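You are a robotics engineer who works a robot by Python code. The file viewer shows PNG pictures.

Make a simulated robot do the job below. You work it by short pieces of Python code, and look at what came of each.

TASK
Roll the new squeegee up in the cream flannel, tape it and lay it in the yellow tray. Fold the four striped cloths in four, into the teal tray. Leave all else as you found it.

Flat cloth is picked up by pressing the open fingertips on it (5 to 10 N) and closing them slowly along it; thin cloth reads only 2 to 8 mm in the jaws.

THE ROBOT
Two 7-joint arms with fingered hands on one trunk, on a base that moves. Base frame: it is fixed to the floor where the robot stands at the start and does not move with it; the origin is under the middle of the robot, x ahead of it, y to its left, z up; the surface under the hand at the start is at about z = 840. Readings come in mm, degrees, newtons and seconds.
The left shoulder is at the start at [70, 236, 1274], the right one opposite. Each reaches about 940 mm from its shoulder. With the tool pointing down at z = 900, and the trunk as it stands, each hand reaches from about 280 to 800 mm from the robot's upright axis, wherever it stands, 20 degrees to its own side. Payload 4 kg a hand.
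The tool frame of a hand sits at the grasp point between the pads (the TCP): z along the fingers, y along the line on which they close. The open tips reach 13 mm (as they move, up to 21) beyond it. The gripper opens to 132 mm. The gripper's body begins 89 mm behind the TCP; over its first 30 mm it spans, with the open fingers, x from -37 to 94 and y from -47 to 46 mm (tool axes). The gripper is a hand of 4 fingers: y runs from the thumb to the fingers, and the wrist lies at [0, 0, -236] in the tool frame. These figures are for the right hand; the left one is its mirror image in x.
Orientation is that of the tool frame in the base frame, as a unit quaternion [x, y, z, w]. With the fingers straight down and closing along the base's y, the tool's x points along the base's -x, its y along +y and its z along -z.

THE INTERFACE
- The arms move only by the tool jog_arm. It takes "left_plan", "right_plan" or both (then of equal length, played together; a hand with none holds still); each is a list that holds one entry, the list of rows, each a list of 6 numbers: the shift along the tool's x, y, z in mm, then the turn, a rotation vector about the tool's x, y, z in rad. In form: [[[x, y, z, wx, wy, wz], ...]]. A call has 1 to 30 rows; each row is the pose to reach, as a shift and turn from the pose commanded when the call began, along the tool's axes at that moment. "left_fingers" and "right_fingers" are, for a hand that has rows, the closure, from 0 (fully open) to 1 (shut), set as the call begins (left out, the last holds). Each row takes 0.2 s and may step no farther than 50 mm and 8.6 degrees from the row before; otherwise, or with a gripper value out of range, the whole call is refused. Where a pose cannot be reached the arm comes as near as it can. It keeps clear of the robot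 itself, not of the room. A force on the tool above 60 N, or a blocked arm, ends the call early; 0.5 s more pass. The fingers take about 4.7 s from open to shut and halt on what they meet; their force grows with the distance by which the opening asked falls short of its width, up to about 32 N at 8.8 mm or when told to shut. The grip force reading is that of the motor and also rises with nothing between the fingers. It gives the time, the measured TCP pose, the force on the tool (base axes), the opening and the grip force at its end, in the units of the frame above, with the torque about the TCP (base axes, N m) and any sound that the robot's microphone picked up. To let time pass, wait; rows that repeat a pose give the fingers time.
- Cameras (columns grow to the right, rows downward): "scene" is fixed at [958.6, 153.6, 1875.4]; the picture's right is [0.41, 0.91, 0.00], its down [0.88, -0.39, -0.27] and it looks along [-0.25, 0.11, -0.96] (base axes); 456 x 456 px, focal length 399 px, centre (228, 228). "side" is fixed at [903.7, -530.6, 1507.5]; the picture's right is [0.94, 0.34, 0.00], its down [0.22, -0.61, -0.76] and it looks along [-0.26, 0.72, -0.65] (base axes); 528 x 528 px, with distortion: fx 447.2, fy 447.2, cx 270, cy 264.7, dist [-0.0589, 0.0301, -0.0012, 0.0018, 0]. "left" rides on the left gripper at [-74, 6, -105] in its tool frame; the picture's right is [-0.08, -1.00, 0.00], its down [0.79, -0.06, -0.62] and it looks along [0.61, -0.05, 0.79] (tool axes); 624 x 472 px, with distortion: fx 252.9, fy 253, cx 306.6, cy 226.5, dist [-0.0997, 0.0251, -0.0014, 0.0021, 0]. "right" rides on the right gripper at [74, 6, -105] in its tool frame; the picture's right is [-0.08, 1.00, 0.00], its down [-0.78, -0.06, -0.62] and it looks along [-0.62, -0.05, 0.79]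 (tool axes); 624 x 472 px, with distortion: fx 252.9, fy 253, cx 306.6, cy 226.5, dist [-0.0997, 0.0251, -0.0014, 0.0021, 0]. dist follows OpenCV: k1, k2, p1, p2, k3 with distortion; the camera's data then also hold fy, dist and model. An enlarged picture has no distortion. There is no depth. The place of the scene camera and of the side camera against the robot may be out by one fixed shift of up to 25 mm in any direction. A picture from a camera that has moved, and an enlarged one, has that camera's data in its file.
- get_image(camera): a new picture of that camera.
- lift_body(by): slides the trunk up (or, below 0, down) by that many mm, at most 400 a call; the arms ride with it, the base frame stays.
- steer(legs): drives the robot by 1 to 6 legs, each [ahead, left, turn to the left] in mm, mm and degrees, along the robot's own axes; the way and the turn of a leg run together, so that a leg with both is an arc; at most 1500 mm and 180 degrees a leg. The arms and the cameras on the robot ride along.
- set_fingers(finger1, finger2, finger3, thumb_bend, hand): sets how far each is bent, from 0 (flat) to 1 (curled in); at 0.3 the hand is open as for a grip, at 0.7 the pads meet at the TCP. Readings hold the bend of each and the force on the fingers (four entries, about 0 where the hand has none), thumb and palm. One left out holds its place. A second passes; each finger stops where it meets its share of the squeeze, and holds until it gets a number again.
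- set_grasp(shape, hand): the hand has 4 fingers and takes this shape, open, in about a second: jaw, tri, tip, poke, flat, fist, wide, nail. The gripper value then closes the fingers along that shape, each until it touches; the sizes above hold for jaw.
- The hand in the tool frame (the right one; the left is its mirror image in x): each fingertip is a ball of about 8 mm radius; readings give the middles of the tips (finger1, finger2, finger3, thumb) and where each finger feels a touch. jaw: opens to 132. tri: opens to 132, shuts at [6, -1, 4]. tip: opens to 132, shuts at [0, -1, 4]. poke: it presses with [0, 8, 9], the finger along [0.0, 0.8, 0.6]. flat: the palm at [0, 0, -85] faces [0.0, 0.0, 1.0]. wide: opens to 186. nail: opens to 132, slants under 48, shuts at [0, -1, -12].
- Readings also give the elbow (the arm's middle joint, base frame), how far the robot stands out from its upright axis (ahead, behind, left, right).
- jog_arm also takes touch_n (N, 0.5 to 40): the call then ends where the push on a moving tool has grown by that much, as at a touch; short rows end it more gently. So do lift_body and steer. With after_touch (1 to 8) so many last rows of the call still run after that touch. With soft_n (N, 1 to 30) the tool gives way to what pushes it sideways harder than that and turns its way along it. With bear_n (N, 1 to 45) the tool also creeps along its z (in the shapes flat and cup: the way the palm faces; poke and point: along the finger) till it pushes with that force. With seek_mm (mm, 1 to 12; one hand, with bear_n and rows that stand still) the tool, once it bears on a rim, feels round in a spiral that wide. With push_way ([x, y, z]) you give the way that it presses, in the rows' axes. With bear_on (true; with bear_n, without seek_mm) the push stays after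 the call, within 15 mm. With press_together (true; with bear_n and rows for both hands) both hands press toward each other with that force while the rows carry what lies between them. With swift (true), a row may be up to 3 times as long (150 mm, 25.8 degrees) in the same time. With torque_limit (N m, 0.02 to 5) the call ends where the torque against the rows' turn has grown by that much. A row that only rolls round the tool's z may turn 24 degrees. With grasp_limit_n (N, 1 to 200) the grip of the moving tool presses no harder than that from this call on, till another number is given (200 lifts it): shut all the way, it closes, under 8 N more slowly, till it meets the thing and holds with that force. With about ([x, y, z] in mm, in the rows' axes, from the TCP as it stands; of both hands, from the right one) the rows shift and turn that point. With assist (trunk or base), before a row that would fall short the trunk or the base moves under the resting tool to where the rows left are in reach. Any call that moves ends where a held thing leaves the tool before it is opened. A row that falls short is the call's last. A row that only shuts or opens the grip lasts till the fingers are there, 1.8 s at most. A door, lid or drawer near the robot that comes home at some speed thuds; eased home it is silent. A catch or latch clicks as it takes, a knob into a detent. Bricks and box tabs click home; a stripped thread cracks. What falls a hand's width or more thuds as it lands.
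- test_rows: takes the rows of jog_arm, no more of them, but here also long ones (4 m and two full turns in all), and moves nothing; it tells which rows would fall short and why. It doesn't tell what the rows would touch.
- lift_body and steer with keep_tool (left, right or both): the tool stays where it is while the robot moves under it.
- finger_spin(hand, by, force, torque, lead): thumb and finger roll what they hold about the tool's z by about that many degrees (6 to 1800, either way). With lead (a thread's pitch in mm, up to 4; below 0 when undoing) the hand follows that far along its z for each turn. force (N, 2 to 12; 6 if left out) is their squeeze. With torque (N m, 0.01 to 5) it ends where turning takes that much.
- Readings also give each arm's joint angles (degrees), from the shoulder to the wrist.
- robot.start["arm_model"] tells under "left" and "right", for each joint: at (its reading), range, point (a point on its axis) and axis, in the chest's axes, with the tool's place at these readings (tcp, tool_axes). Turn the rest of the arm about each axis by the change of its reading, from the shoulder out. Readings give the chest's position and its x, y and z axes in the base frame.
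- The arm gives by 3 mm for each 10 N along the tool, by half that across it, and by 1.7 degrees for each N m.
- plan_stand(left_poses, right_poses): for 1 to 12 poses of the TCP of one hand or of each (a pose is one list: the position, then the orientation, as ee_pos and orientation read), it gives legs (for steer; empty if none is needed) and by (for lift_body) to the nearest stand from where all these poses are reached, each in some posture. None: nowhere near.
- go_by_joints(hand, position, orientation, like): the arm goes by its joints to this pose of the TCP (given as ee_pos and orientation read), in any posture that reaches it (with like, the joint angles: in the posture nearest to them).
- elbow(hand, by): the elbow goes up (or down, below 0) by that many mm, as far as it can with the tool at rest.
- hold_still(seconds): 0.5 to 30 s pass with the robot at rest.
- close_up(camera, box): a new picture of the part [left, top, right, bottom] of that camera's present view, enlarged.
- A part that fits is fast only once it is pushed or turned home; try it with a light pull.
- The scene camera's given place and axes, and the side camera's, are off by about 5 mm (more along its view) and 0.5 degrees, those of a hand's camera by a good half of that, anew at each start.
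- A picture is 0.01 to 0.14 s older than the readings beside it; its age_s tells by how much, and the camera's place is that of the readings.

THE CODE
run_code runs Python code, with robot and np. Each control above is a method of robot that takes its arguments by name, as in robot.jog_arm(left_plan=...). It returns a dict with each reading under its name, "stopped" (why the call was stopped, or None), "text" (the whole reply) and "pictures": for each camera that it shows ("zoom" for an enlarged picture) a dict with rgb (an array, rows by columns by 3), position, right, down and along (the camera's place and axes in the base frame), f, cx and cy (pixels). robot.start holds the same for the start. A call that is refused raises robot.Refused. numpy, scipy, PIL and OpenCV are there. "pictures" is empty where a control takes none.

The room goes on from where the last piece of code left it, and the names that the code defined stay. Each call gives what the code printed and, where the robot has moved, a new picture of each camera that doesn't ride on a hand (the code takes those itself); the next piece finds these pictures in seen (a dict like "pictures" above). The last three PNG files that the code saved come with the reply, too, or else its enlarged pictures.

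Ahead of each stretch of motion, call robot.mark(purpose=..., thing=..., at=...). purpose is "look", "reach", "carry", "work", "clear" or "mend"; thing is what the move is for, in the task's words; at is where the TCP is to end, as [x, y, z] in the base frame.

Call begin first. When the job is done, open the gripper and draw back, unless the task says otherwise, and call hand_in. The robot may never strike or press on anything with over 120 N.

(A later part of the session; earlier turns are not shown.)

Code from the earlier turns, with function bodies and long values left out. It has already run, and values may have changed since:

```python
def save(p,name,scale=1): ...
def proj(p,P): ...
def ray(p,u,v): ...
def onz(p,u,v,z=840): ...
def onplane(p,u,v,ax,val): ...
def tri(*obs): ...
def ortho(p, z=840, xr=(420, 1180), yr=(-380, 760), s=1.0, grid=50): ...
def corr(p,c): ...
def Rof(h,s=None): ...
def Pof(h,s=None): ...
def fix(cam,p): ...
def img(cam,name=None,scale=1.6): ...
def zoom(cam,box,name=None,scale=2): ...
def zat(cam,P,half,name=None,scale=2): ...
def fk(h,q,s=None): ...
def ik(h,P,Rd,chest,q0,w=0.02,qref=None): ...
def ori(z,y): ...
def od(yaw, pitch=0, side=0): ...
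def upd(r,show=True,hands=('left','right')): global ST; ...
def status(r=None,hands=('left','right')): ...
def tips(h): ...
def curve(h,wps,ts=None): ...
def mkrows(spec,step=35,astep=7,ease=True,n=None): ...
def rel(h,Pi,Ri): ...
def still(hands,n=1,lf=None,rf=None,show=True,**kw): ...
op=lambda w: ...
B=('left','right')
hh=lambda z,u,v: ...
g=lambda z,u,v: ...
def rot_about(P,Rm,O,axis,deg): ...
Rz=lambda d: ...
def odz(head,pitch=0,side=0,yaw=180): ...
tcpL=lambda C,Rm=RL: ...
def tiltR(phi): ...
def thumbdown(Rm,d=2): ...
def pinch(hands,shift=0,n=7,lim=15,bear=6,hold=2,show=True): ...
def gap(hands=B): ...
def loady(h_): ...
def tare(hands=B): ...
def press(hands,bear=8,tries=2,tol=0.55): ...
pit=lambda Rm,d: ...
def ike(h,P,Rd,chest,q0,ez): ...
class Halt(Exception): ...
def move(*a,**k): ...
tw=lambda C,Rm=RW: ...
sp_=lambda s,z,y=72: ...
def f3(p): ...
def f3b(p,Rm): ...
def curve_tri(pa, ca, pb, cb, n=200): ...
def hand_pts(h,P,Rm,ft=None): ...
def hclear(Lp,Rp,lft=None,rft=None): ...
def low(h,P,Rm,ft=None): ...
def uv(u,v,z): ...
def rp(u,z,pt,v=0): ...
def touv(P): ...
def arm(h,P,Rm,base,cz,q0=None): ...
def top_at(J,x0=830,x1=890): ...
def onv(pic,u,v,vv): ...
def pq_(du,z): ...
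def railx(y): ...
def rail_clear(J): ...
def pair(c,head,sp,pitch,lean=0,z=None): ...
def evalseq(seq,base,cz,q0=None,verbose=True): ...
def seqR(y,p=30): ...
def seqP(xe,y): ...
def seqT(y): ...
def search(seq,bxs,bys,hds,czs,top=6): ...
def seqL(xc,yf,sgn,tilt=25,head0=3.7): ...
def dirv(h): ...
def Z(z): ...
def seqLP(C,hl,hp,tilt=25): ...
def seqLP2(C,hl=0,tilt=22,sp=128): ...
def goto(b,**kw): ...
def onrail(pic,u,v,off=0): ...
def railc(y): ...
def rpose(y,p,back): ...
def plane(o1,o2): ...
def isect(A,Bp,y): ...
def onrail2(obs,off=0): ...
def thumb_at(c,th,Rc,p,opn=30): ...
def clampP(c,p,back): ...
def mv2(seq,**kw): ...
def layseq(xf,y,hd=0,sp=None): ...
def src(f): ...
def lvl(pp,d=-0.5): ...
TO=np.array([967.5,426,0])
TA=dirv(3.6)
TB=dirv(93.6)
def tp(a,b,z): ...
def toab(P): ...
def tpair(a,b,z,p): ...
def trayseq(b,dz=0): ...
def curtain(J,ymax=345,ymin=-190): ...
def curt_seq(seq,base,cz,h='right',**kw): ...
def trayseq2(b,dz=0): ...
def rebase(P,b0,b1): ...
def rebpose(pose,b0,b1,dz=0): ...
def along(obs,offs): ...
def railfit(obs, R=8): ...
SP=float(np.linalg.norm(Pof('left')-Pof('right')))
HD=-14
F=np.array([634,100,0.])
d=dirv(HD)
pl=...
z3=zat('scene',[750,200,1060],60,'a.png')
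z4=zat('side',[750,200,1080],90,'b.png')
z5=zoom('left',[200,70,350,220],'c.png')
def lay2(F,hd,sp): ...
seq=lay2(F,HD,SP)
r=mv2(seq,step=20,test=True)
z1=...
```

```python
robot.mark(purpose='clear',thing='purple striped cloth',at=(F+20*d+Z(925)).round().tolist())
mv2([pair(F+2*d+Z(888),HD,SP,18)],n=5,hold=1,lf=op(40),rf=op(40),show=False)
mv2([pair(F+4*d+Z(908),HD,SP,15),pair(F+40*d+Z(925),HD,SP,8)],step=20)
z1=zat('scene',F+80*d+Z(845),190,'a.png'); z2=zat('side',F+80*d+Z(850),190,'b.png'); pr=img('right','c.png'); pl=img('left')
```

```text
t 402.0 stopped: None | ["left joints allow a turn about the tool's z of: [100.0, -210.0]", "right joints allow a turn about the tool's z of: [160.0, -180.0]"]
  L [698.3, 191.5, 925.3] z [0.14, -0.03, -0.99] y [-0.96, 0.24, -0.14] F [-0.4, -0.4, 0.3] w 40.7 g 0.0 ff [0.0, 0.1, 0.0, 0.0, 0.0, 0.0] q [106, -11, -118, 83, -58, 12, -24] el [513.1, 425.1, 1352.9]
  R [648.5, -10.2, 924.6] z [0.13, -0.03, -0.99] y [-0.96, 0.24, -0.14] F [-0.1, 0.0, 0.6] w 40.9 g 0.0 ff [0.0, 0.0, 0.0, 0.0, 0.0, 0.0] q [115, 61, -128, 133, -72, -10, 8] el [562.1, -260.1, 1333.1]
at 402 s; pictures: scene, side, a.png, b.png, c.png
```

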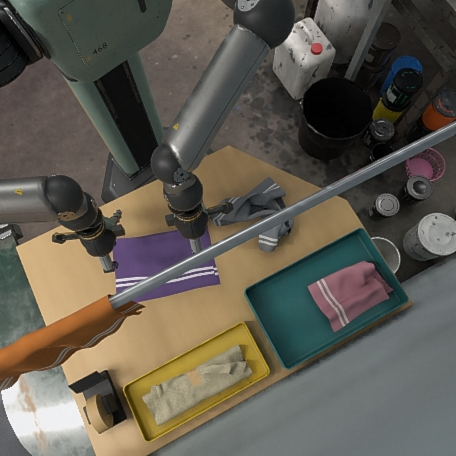

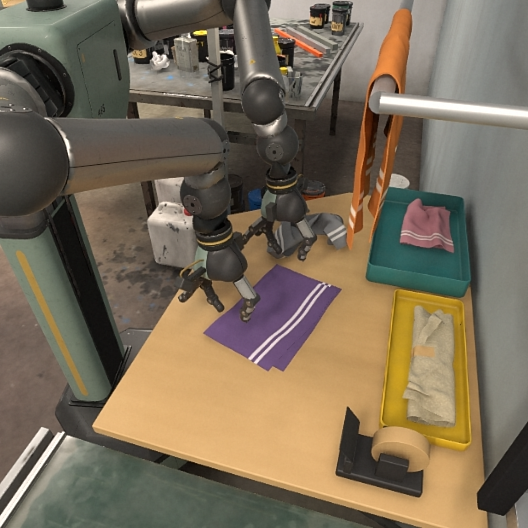

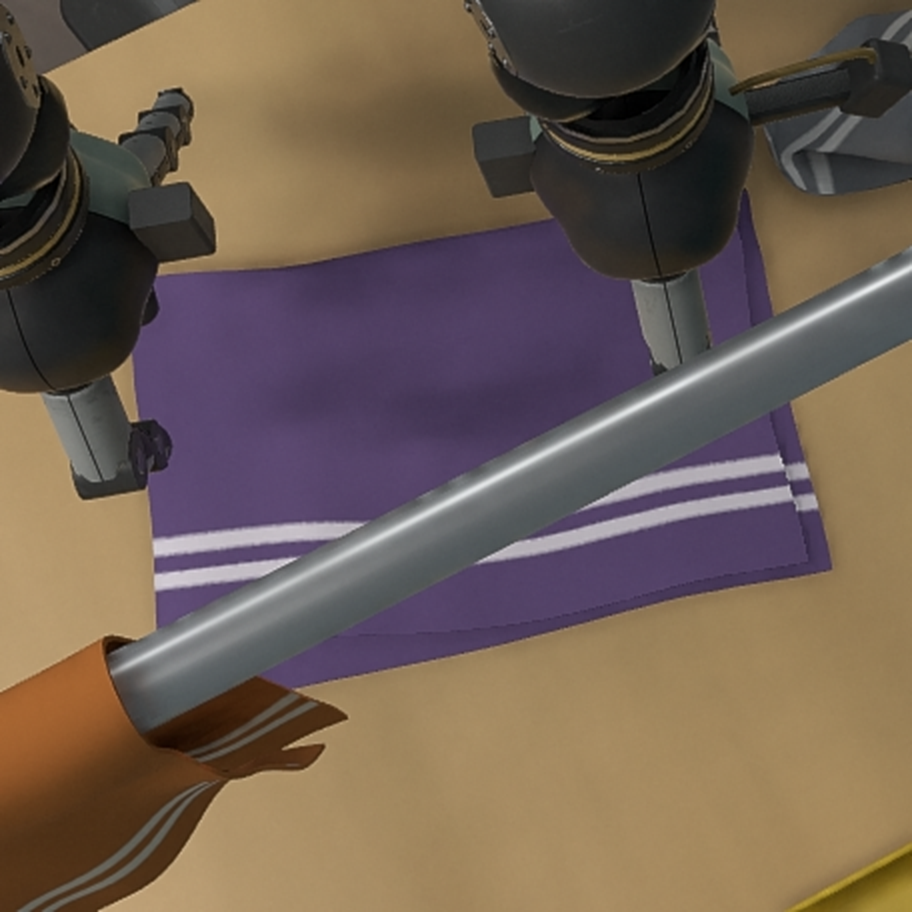

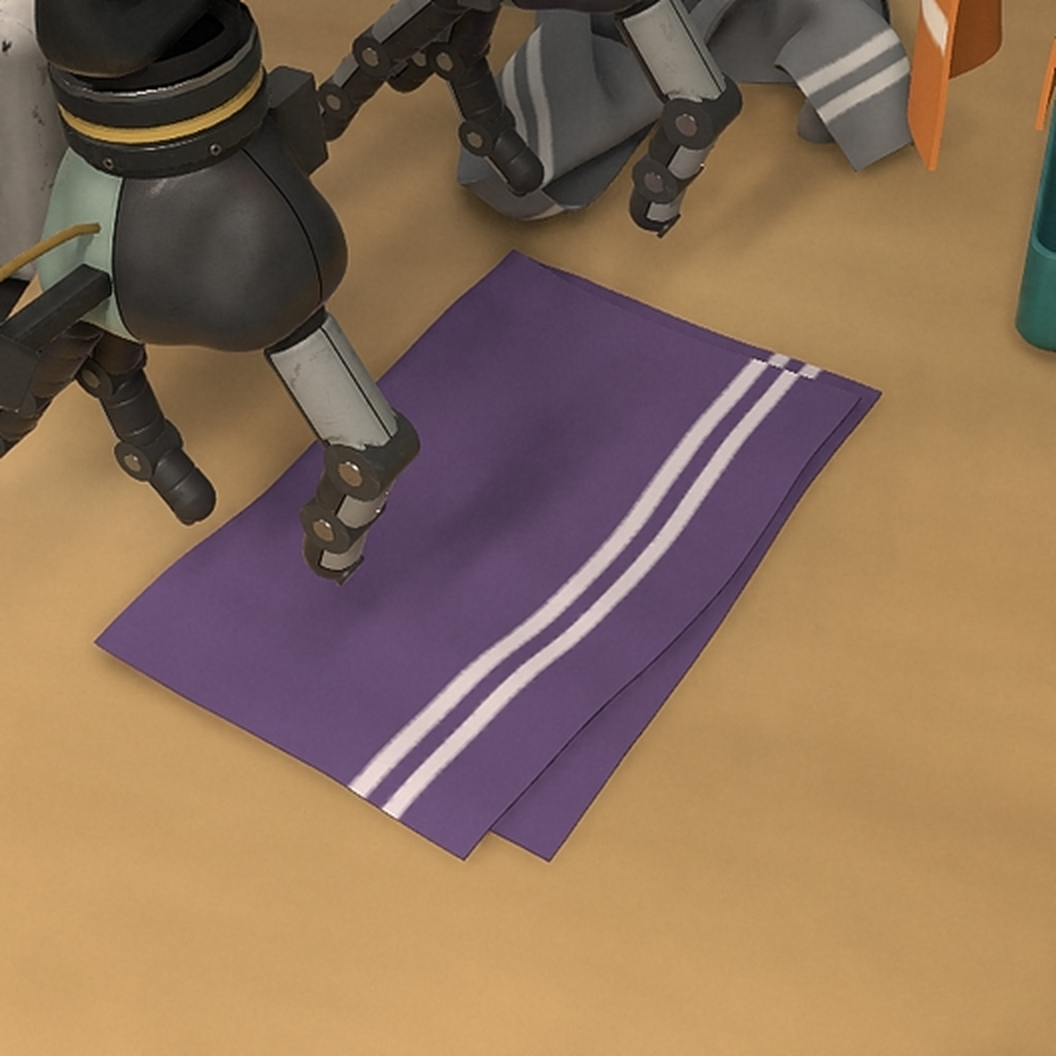

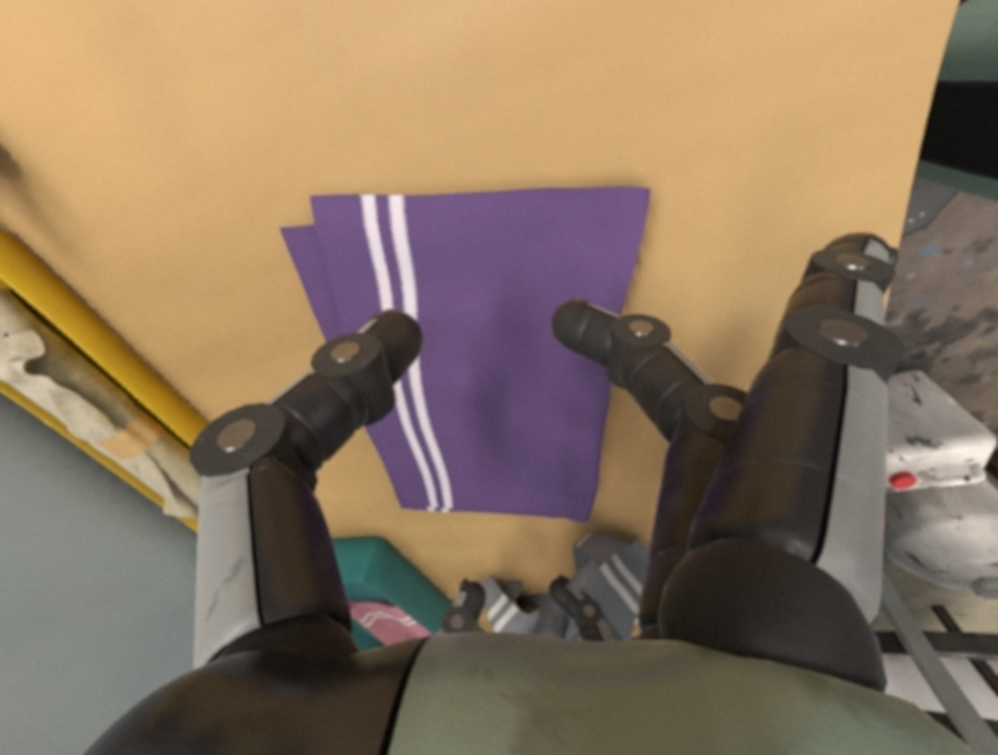

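```python
v=dirv(HD+90)
def uv(X): D=np.array(X)-F; return np.array([D@d,D@v,X[2]]).round(1)
for nm,o in (('foldR',(hh(z2,94,642),g(pr,650,188))),('topR',(hh(z2,465,860),g(pr,312,197))),('lowR',(hh(z2,550,861),g(pr,281,229))),('foldL',(hh(z2,514,250),hh(z1,746,188))),('topL',(hh(z2,862,397),hh(z1,808,563))),('lowL',(hh(z2,881,392),hh(z1,831,569)))):
    X,e=tri(*o); print(nm,uv(X),e)
```

```text
foldR [ -19.9 -127.1  844.9] [0.9, 0.9]
topR [ 136.7 -128.4  839.7] [0.7, 0.7]
lowR [ 160.  -113.7  840. ] [0.6, 0.6]
foldL [-14.2 133.8 842.6] [0.2, 0.2]
topL [146.3 132.8 844.2] [0.2, 0.2]
lowL [150.2 141.5 842. ] [0.1, 0.1]
at 402 s; pictures: none, as the robot has not moved
```

```python
def UV(u,w,z): return F+u*d+w*v+Z(z)
Rm=odz(HD,-5)
way=[(UV(85,-104,895),odz(HD,-3)),(UV(94,-104,878),Rm),(UV(94,-104,863.5),Rm)]
r=move(R=way+[(UV(115,-93,862),Rm)],test=True)
if 'every row' in r['text']:
    robot.mark(purpose='work',thing='purple striped cloth: square up its top layer',at=UV(115,-93,862).round().tolist())
    move(R=way,step=16,show=False); tare(['right']); still(['right'],n=3,bear_n=2.5)
    P=Pof('right'); move(R=[(P-Z(0.7)+21*d+11*v,Rof('right'))],n=5,bear_n=2.5)
    z2=zat('side',F+80*d+Z(850),190,'b.png'); pr=img('right','c.png')
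```

```text
rows 5 every row is in reach
right fingertips at the last pose, as now bent (base frame): [[624.0, -17.0, 880.0], [696.0, -12.0, 860.0], [632.0, 28.0, 882.0], [752.0, -26.0, 857.0]]
t 404.9 stopped: None | ["right joints allow a turn about the tool's z of: [180.0, -160.0]"]
  R [699.4, -23.4, 861.4] z [-0.08, 0.02, -1.0] y [-0.97, 0.24, 0.08] F [-0.3, -0.2, 0.4] w 40.9 g 0.1 ff [0.1, 0.1, 0.0, 0.1, 0.0, 0.1] q [105, 58, -127, 109, -65, 4, -11] el [581.0, -242.1, 1301.1]
t 406.4 stopped: None | ["right joints allow a turn about the tool's z of: [190.0, -160.0]"]
  R [722.4, -17.4, 859.9] z [-0.08, 0.02, -1.0] y [-0.97, 0.24, 0.08] F [-1.2, -0.6, 3.9] w 39.3 g 0.0 ff [0.1, 0.1, 0.1, 0.0, 0.0, 0.1] q [103, 55, -126, 104, -65, 6, -13] el [592.1, -228.0, 1300.0]
at 406 s; pictures: scene, side, b.png, c.png
```

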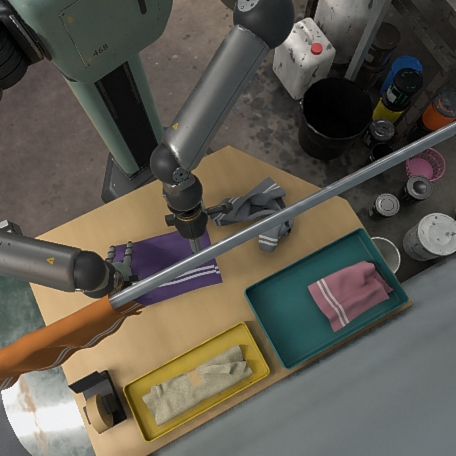

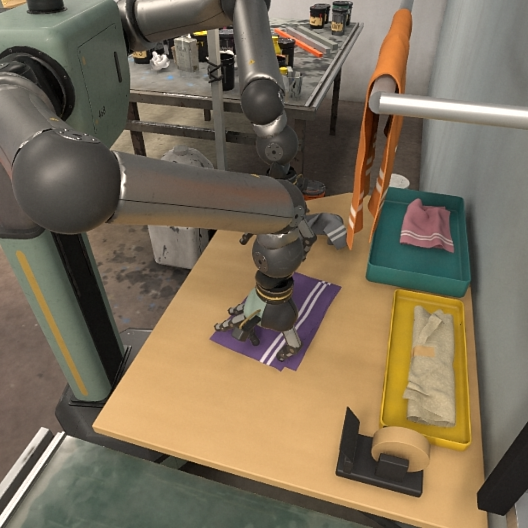

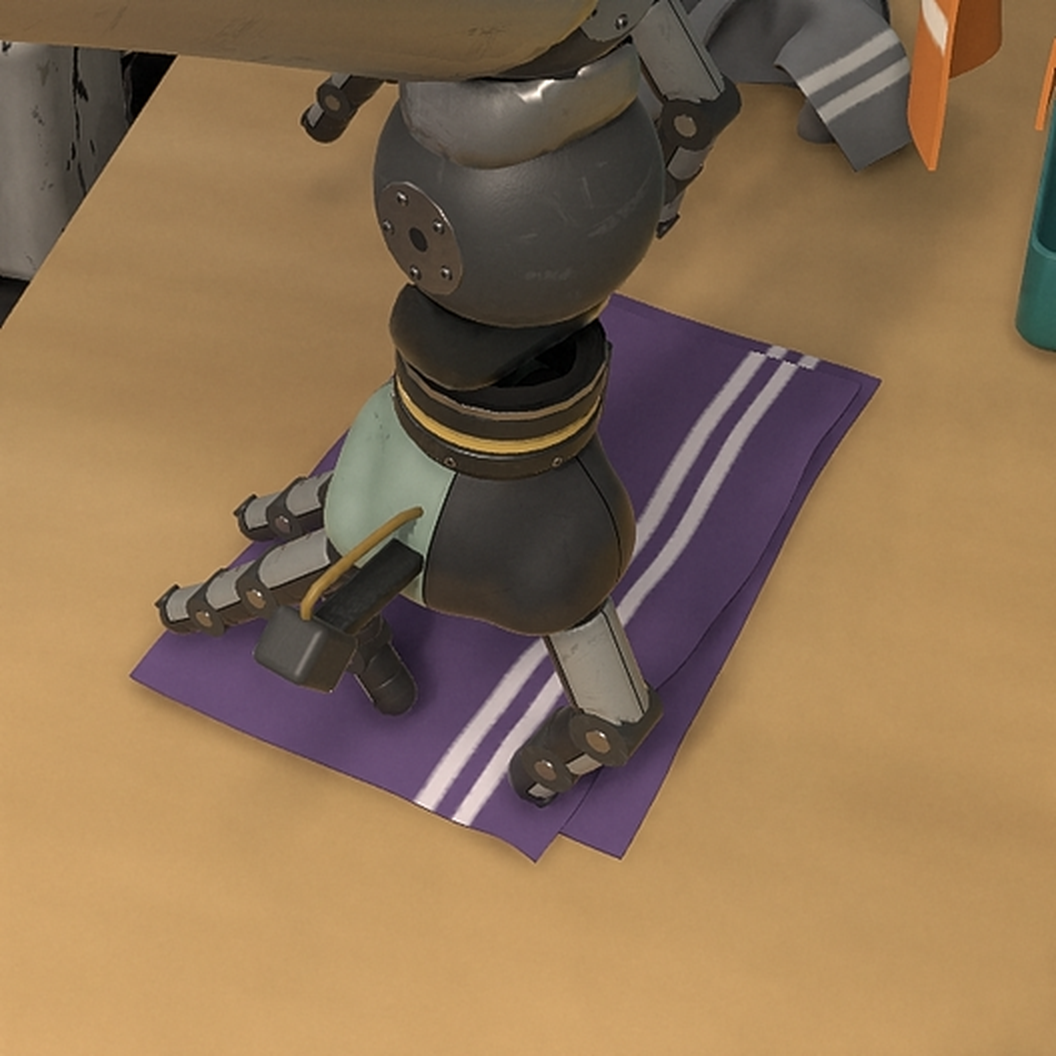

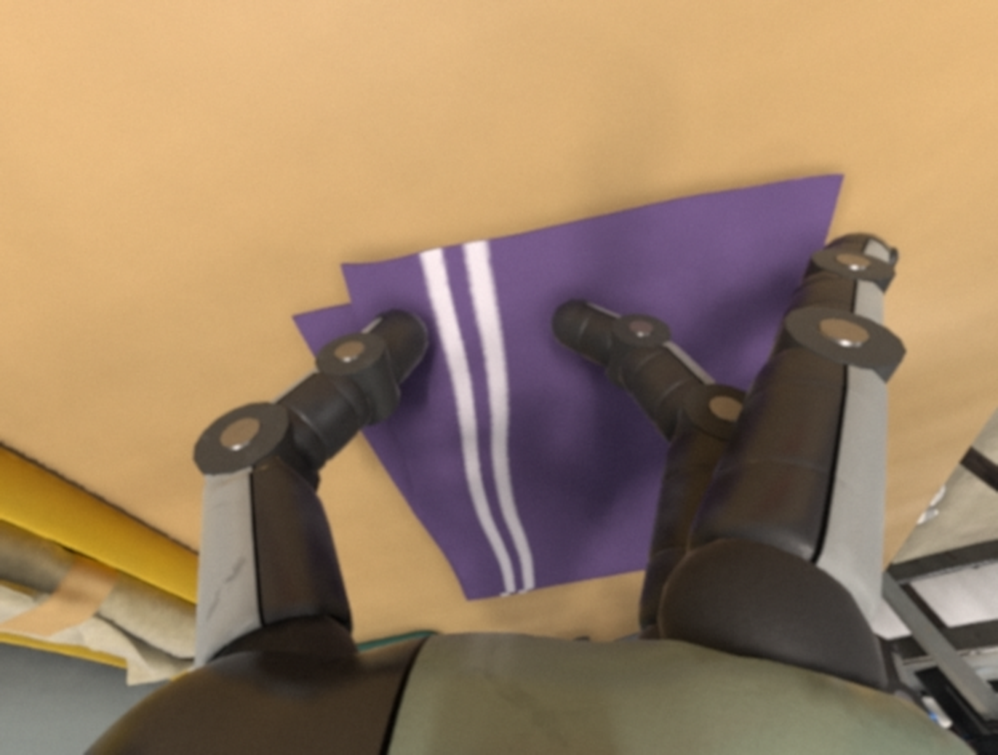

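```python
pl=img('left','a.png')
K={}
for nm,o in (('foldR',(hh(z2,131,678),g(pr,843,175))),('topR',(hh(z2,536,861),g(pr,342,265))),('lowR',(hh(z2,621,858),g(pr,292,316)))):
    K[nm],e=tri(*o); print(nm,uv(K[nm]),e)
K['lowL']=onz(*hh(z2,881,380),842); K['topL']=onz(*hh(z2,862,386),844); print(uv(K['lowL']),uv(K['topL']))
```

```text
foldR [   4.5 -134.4  851.5] [1.4, 1.4]
topR [ 156.6 -116.   841. ] [0.1, 0.1]
lowR [ 178.8 -100.1  841.3] [0.1, 0.1]
[147.  147.6 842. ] [143.2 138.5 844. ]
at 406 s; pictures: a.png
```

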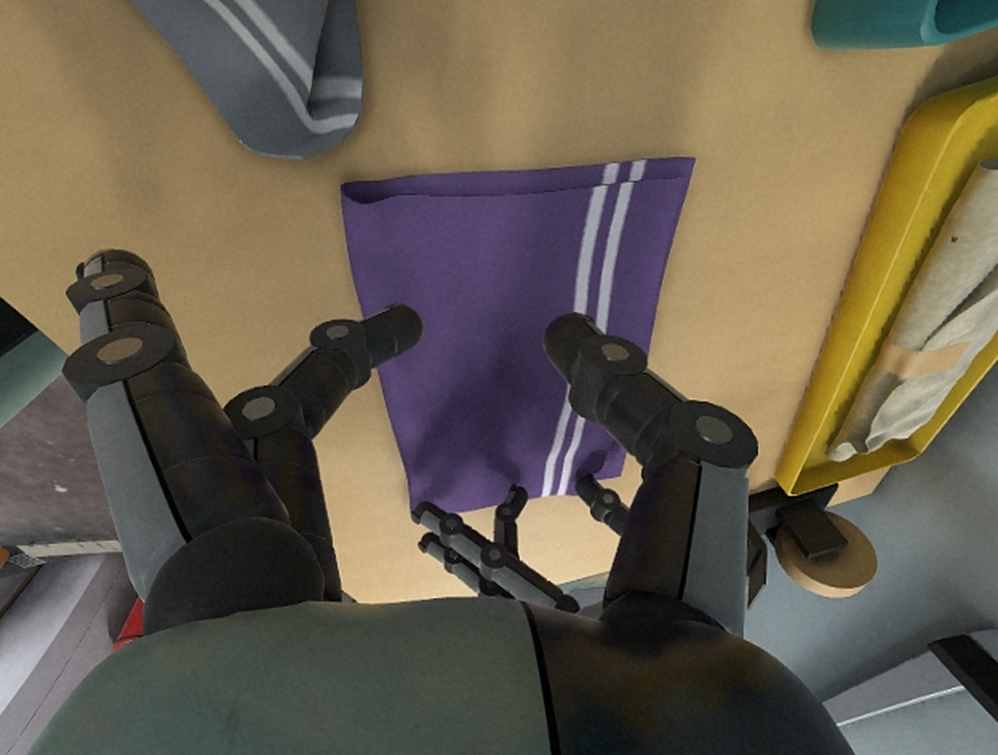

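```python
K['foldL']=onz(*g(pl,342,186),846); print(uv(K['foldL']),uv(onz(*g(pl,694,158),842)))
def midline(K,inF=23,sp=120):
    m0=(K['foldL']+K['foldR'])/2; m1=(K['topL']+K['topR']+K['lowL']+K['lowR'])/4
    e=m1-m0; e[2]=0; L=np.linalg.norm(e); e/=L; m0=m0*[1,1,0]
    print('len',L.round(1),'top len',(((K['topL']+K['topR'])/2-m0)@e).round(1),'dir',np.degrees(np.arctan2(e[1],e[0])).round(1))
    return m0+e*(inF+sp/2),np.degrees(np.arctan2(e[1],e[0]))+90
SP2=118.
PC,H2=midline(K,22,SP2); print(PC,H2)
cur=((Pof('left'),Rof('left')),(Pof('right')+Z(22),Rof('right')))
mid=pair(PC+Z(915)+[-8,6,0],(H2+HD)/2,170,2,4)
seq=[cur,mid,lvl(pair(PC+Z(893),H2,SP2,0,6.5)),lvl(pair(PC+Z(867),H2,SP2,0,6.5))]
for s in seq: print(hclear(*s))
r=mv2(seq,test=True)
```

```text
[-13.9 127.7 846. ] [147.6 146.5 842. ]
len 162.4 top len 155.2 dir -6.6
[709.1  88.5   0. ] 83.38366222225648
(np.float64(106.8), array([ 670.,  144., 1036.]), array([ 746.,   30., 1026.]))
(np.float64(51.9), array([ 674.,  126., 1030.]), array([ 721.,   59., 1030.]))
(np.float64(10.0), array([ 689.,   90., 1010.]), array([ 729.,   85., 1010.]))
(np.float64(10.0), array([689.,  90., 984.]), array([729.,  85., 984.]))
rows 17 every row is in reach
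left fingertips at the last pose, as now bent (base frame): [[615.0, -3.0, 875.0], [648.0, 68.0, 861.0], [660.0, -8.0, 880.0], [655.0, 126.0, 864.0]]
right fingertips at the last pose, as now bent (base frame): [[781.0, -20.0, 871.0], [765.0, 53.0, 860.0], [735.0, -17.0, 878.0], [772.0, 109.0, 863.0]]
at 406 s; pictures: scene, side
```

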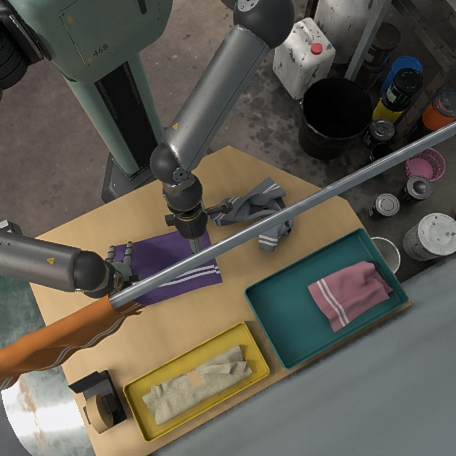

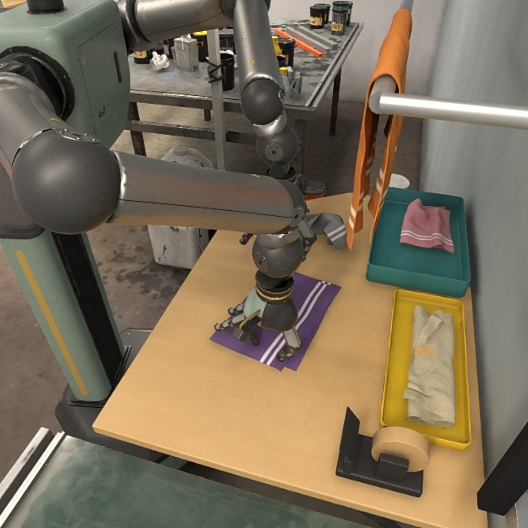

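```python
LEAN=7.
seq=[cur,mid,lvl(pair(PC+Z(893),H2,SP2,0,LEAN)),lvl(pair(PC+Z(867),H2,SP2,0,LEAN))]
robot.mark(purpose='reach',thing='purple striped cloth: its middle line',at=(PC+Z(859)).round().tolist())
mv2(seq,step=24,lf=op(36),rf=op(36)); tare(B)
mv2([lvl(pair(PC+Z(859.5),H2,SP2,0,LEAN))],n=2,show=False)
press(B)
z2=zat('side',PC+Z(860),190,'a.png'); pl=img('left','b.png'); pr=img('right','c.png')
```

```text
t 410.5 stopped: None | ["left joints allow a turn about the tool's z of: [240.0, -110.0]", "right joints allow a turn about the tool's z of: [280.0, -70.0]"]
  L [649.9, 95.3, 866.5] z [0.12, -0.01, -0.99] y [-0.12, -0.99, -0.01] F [-0.3, -0.4, 0.3] w 35.3 g 0.1 ff [0.1, 0.1, 0.0, 0.0, 0.0, 0.1] q [88, -22, -106, 70, -73, -4, 70] el [516.0, 356.0, 1250.9]
  R [768.3, 80.8, 865.4] z [-0.12, 0.03, -0.99] y [-0.12, -0.99, -0.01] F [-0.9, -0.3, 0.6] w 35.5 g 0.0 ff [0.0, 0.1, 0.0, 0.1, 0.1, 0.0] q [101, 36, -126, 88, -62, 16, -105] el [640.0, -125.0, 1309.2]
left Fz 9.2 load y 3 of 26 z 856.9 balls [865.7 852.9 872.6 853.7]
right Fz 8.5 load y 23 of 26 z 857.4 balls [864.6 853.1 871.3 853.4]
left Fz 8.8 load y 26 of 25 z 857.6 balls [866.8 852.7 873.8 854.3]
right Fz 7.0 load y 30 of 26 z 858.0 balls [867.2 852.8 874.  855. ]
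left Fz 6.2 load y 10 of 26 z 857.5 balls [868.1 852.6 874.8 852.8]
right Fz 8.3 load y -8 of 26 z 857.8 balls [868.4 853.4 875.1 854.6]
at 415 s; pictures: scene, side, a.png, b.png, c.png
```

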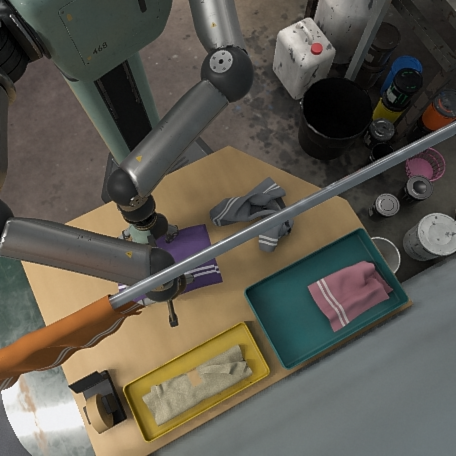

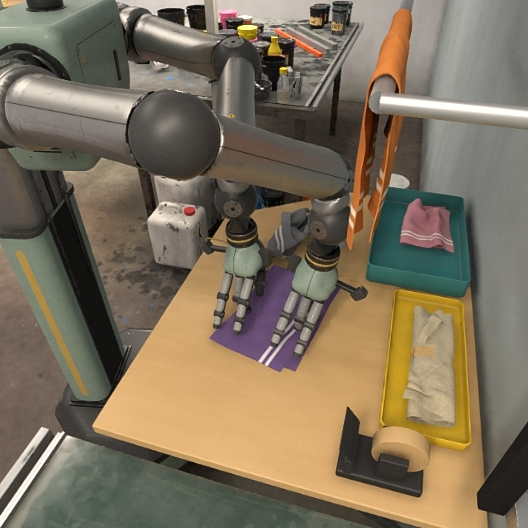

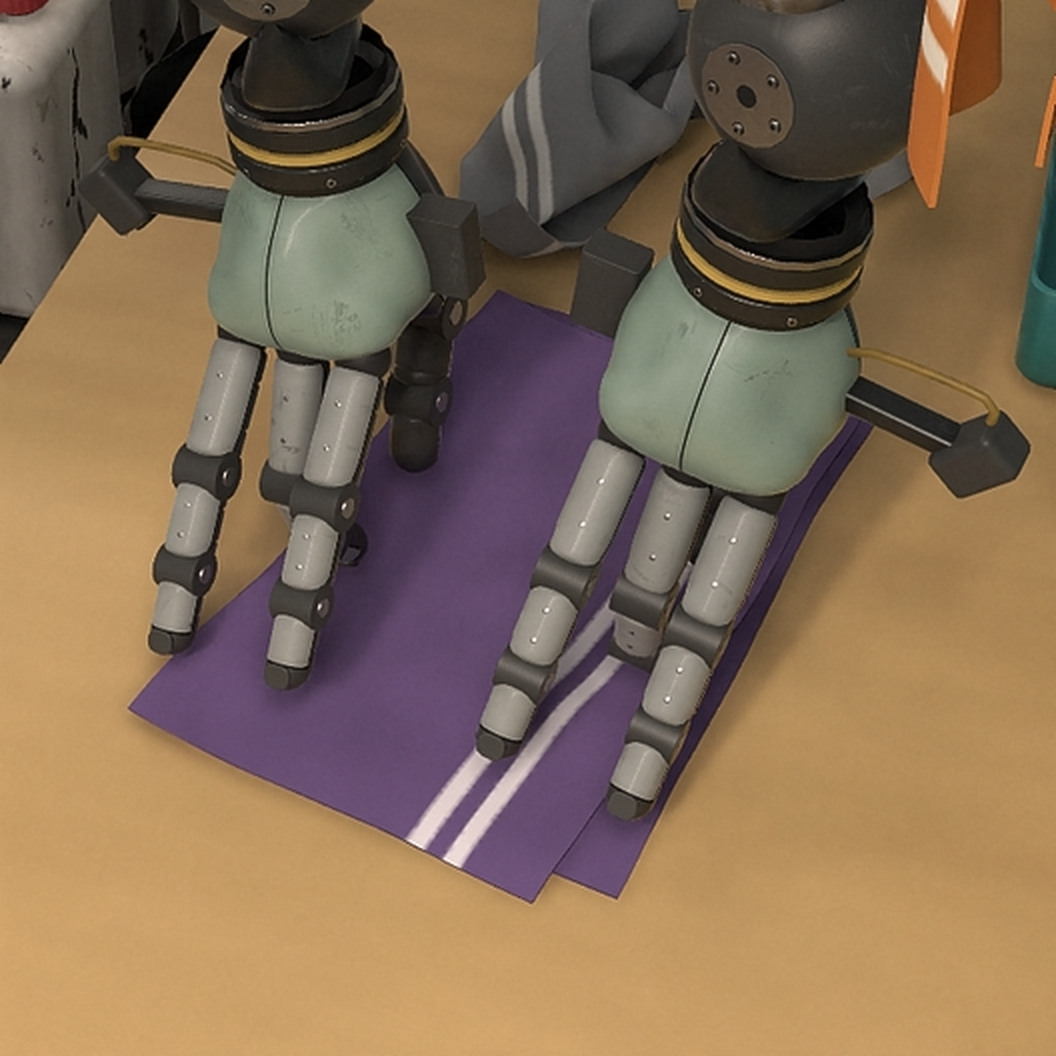

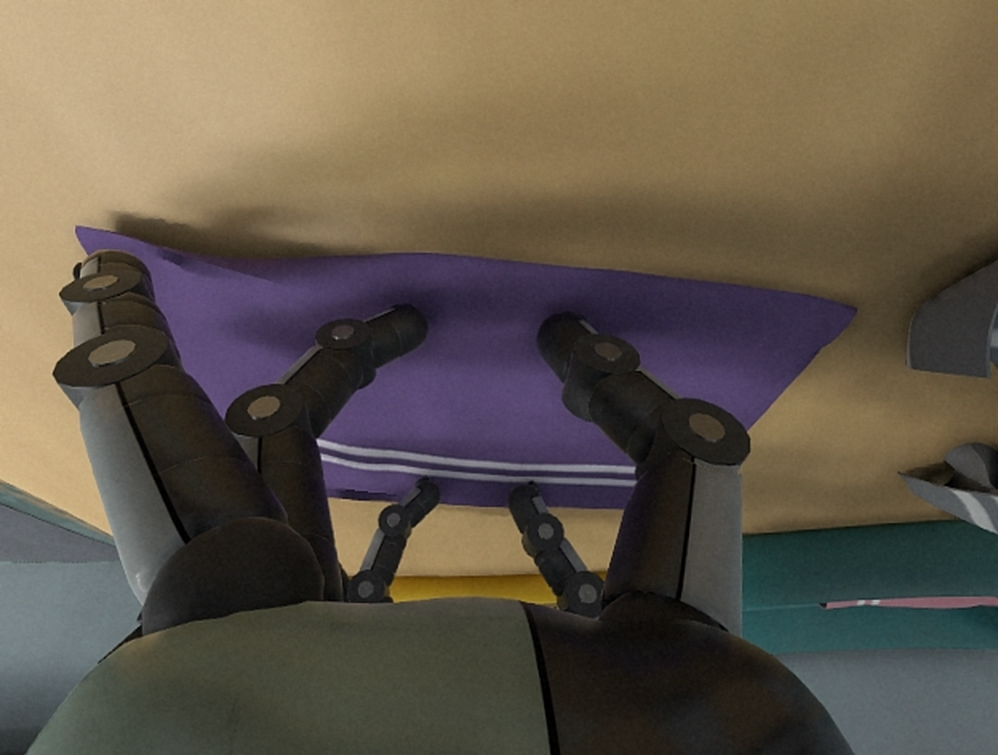

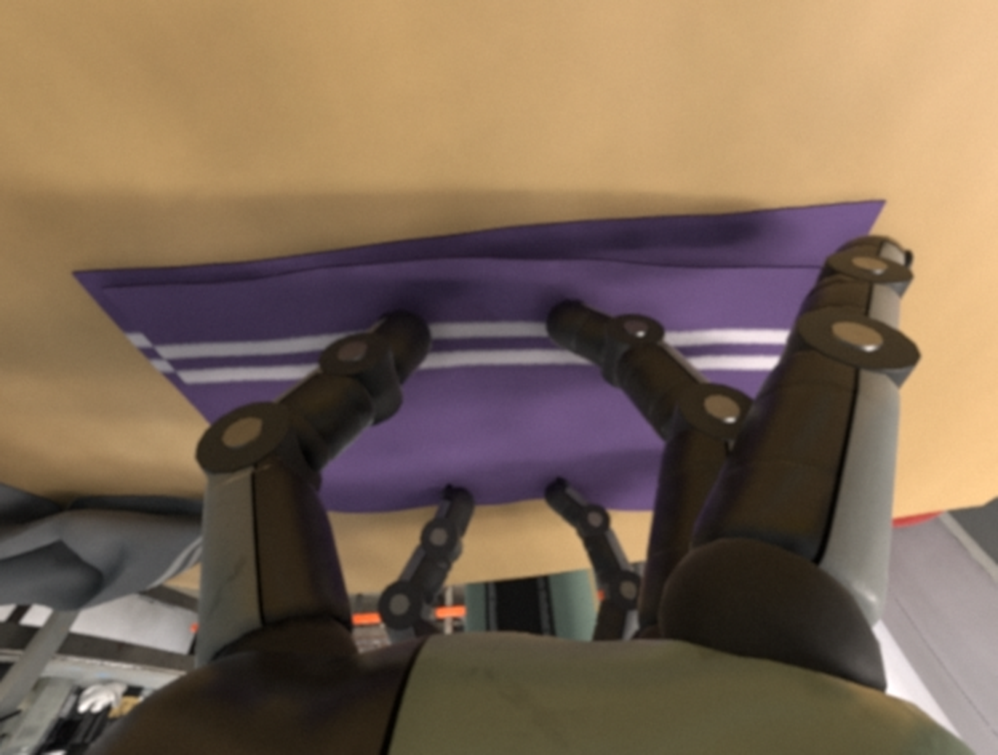

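```python
print([ (Rof(h)[2,1]*57.3).round(2) for h in B],[(x[1][2,1]*57.3).round(2) for x in seq[-1]])
robot.mark(purpose='work',thing='purple striped cloth: pinch its middle line',at=(PC+Z(859)).round().tolist())
pinch(B,0,bear=8,hold=3)
z2=zat('side',PC+Z(860),190,'a.png'); pl=img('left','b.png'); pr=img('right','c.png')
```

```text
[np.float64(0.54), np.float64(1.55)] [np.float64(-0.5), np.float64(-0.5)]
t 418.9 stopped: None | ["left joints allow a turn about the tool's z of: [240.0, -110.0]", "right joints allow a turn about the tool's z of: [280.0, -70.0]"]
  L [652.1, 96.6, 857.2] z [0.12, -0.02, -0.99] y [-0.11, -0.99, 0.01] F [1.2, 1.2, 8.0] w 3.4 g 14.6 ff [0.1, 0.0, 0.0, 0.0, 0.0, 0.0] q [87, -22, -106, 69, -72, -4, 69] el [516.0, 357.1, 1243.9]
  R [767.0, 83.7, 857.2] z [-0.13, -0.01, -0.99] y [-0.11, -0.99, 0.03] F [-0.7, 1.4, 8.3] w 4.8 g 14.9 ff [0.0, 0.1, 0.0, 0.0, 0.0, 0.1] q [100, 34, -126, 86, -63, 16, -105] el [644.1, -110.9, 1304.0]
left gap 18.7 [[0.2, 7.4, 3.7], [0.8, -11.3, 2.7]] g 14.6
right gap 17.4 [[0.3, 5.0, 4.4], [0.2, -12.3, 2.9]] g 14.9
at 419 s; pictures: scene, side, a.png, b.png, c.png
```

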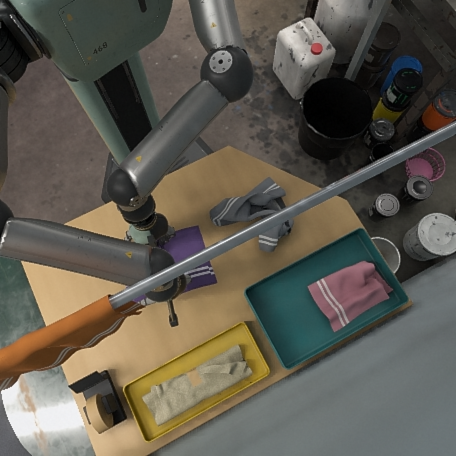

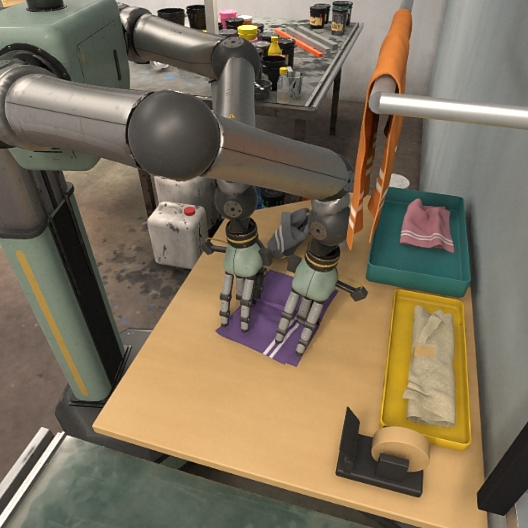

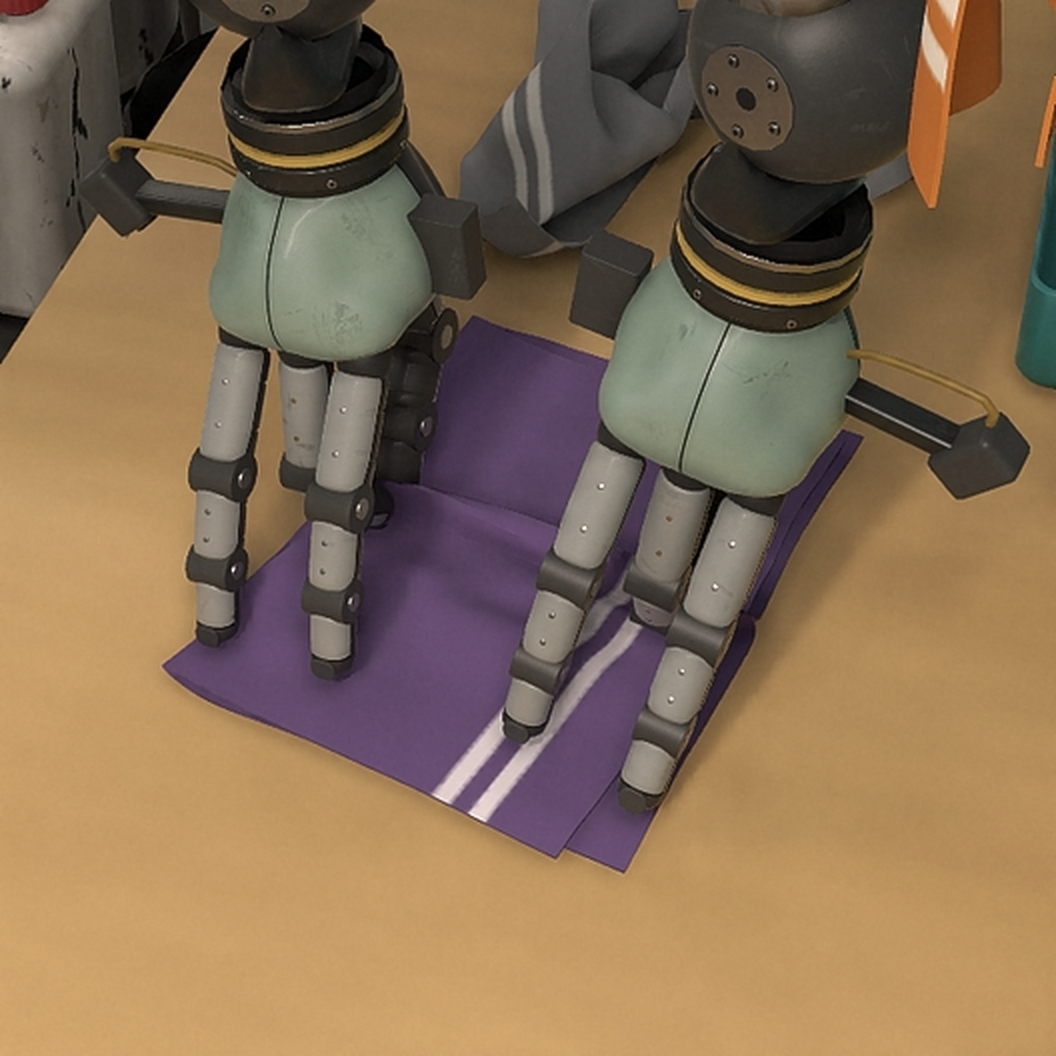

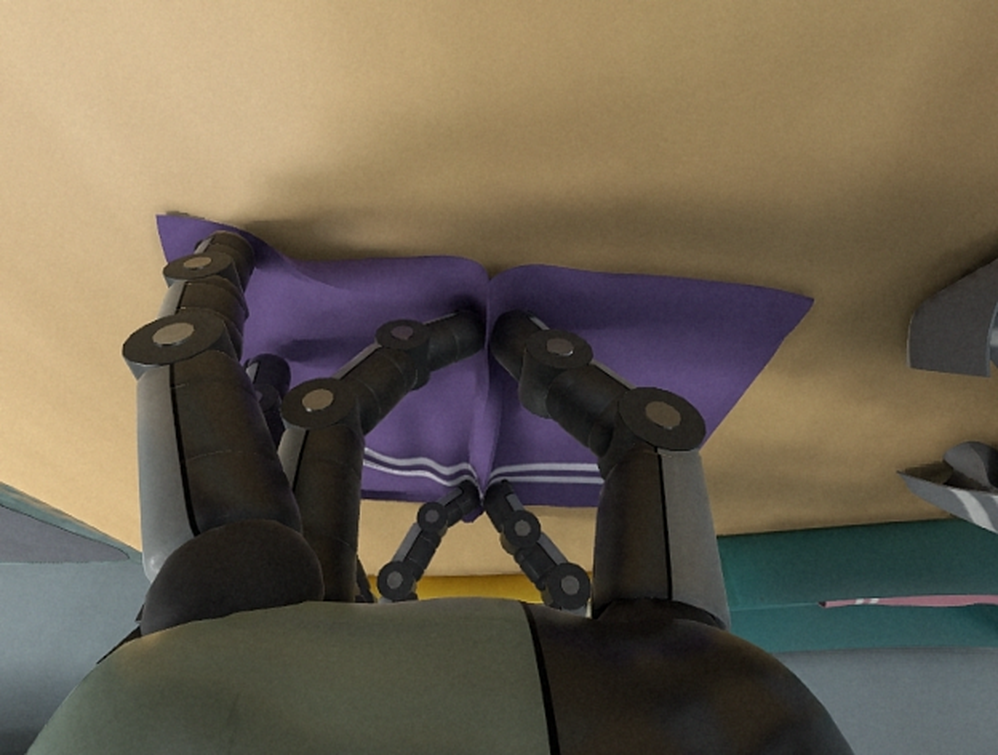

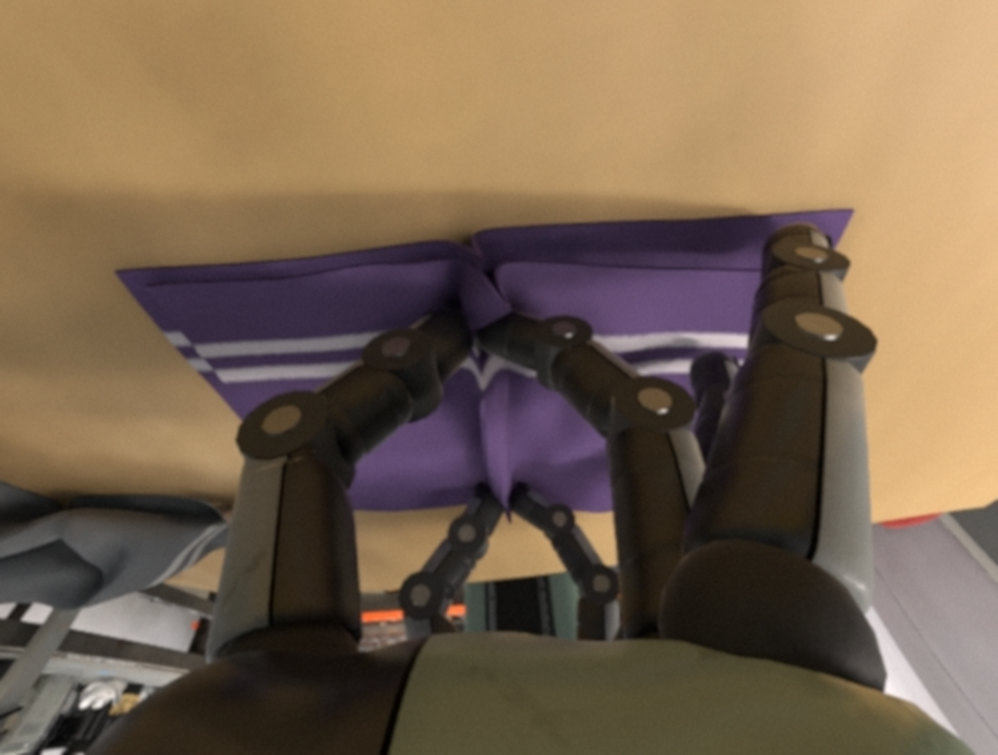

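```python
z3=zat('scene',tp(-17,0,880),230,'a.png')
def tray_lay(b,dz=0): return [tpair(a,b,z+dz,p) for a,z,p in ((-150,1035,14),(-88,1028,8),(-84,972,2),(-66,957,0),(-30,940,-2),(8,908,-3),(28,884,-3),(35,874,-3))]
TO0=TO.copy(); TO=TO0-17.5*TA-2*TB
for a,b in ((103,173),(103,-173),(-105,173),(-105,-173)): print(a,b,(np.array(proj(z3,tp(a,b,890)))*2).round())
SP2=float(np.linalg.norm(Pof('left')-Pof('right'))); print(SP2)
s=tray_lay(-69)
for r in search(s,(290,330,370),(260,320,380),(4,15),(1270,),top=18): print(r)
```

```text
103 173 [884. 479.]
103 -173 [256. 836.]
-105 173 [645. 109.]
-105 -173 [ 39. 431.]
115.62188374178996
(np.float64(13.0), 370, 320, 4, 1270)
(np.float64(10.6), 370, 260, 4, 1270)
(np.float64(10.4), 370, 260, 15, 1270)
(np.float64(10.4), 330, 320, 4, 1270)
(np.float64(8.1), 370, 380, 4, 1270)
(np.float64(7.7), 330, 380, 4, 1270)
(np.float64(7.5), 330, 260, 4, 1270)
(np.float64(3.8), 370, 320, 15, 1270)
(np.float64(-2.9), 290, 320, 4, 1270)
(np.float64(-3.2), 330, 260, 15, 1270)
(np.float64(-7.2), 370, 380, 15, 1270)
(np.float64(-8.3), 330, 320, 15, 1270)
(np.float64(-9.1), 290, 260, 4, 1270)
(np.float64(-10.2), 290, 380, 4, 1270)
(np.float64(-23.8), 330, 380, 15, 1270)
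(np.float64(-26.5), 290, 260, 15, 1270)
(np.float64(-31.1), 290, 320, 15, 1270)
(np.float64(-44.2), 290, 380, 15, 1270)
at 419 s; pictures: a.png
```

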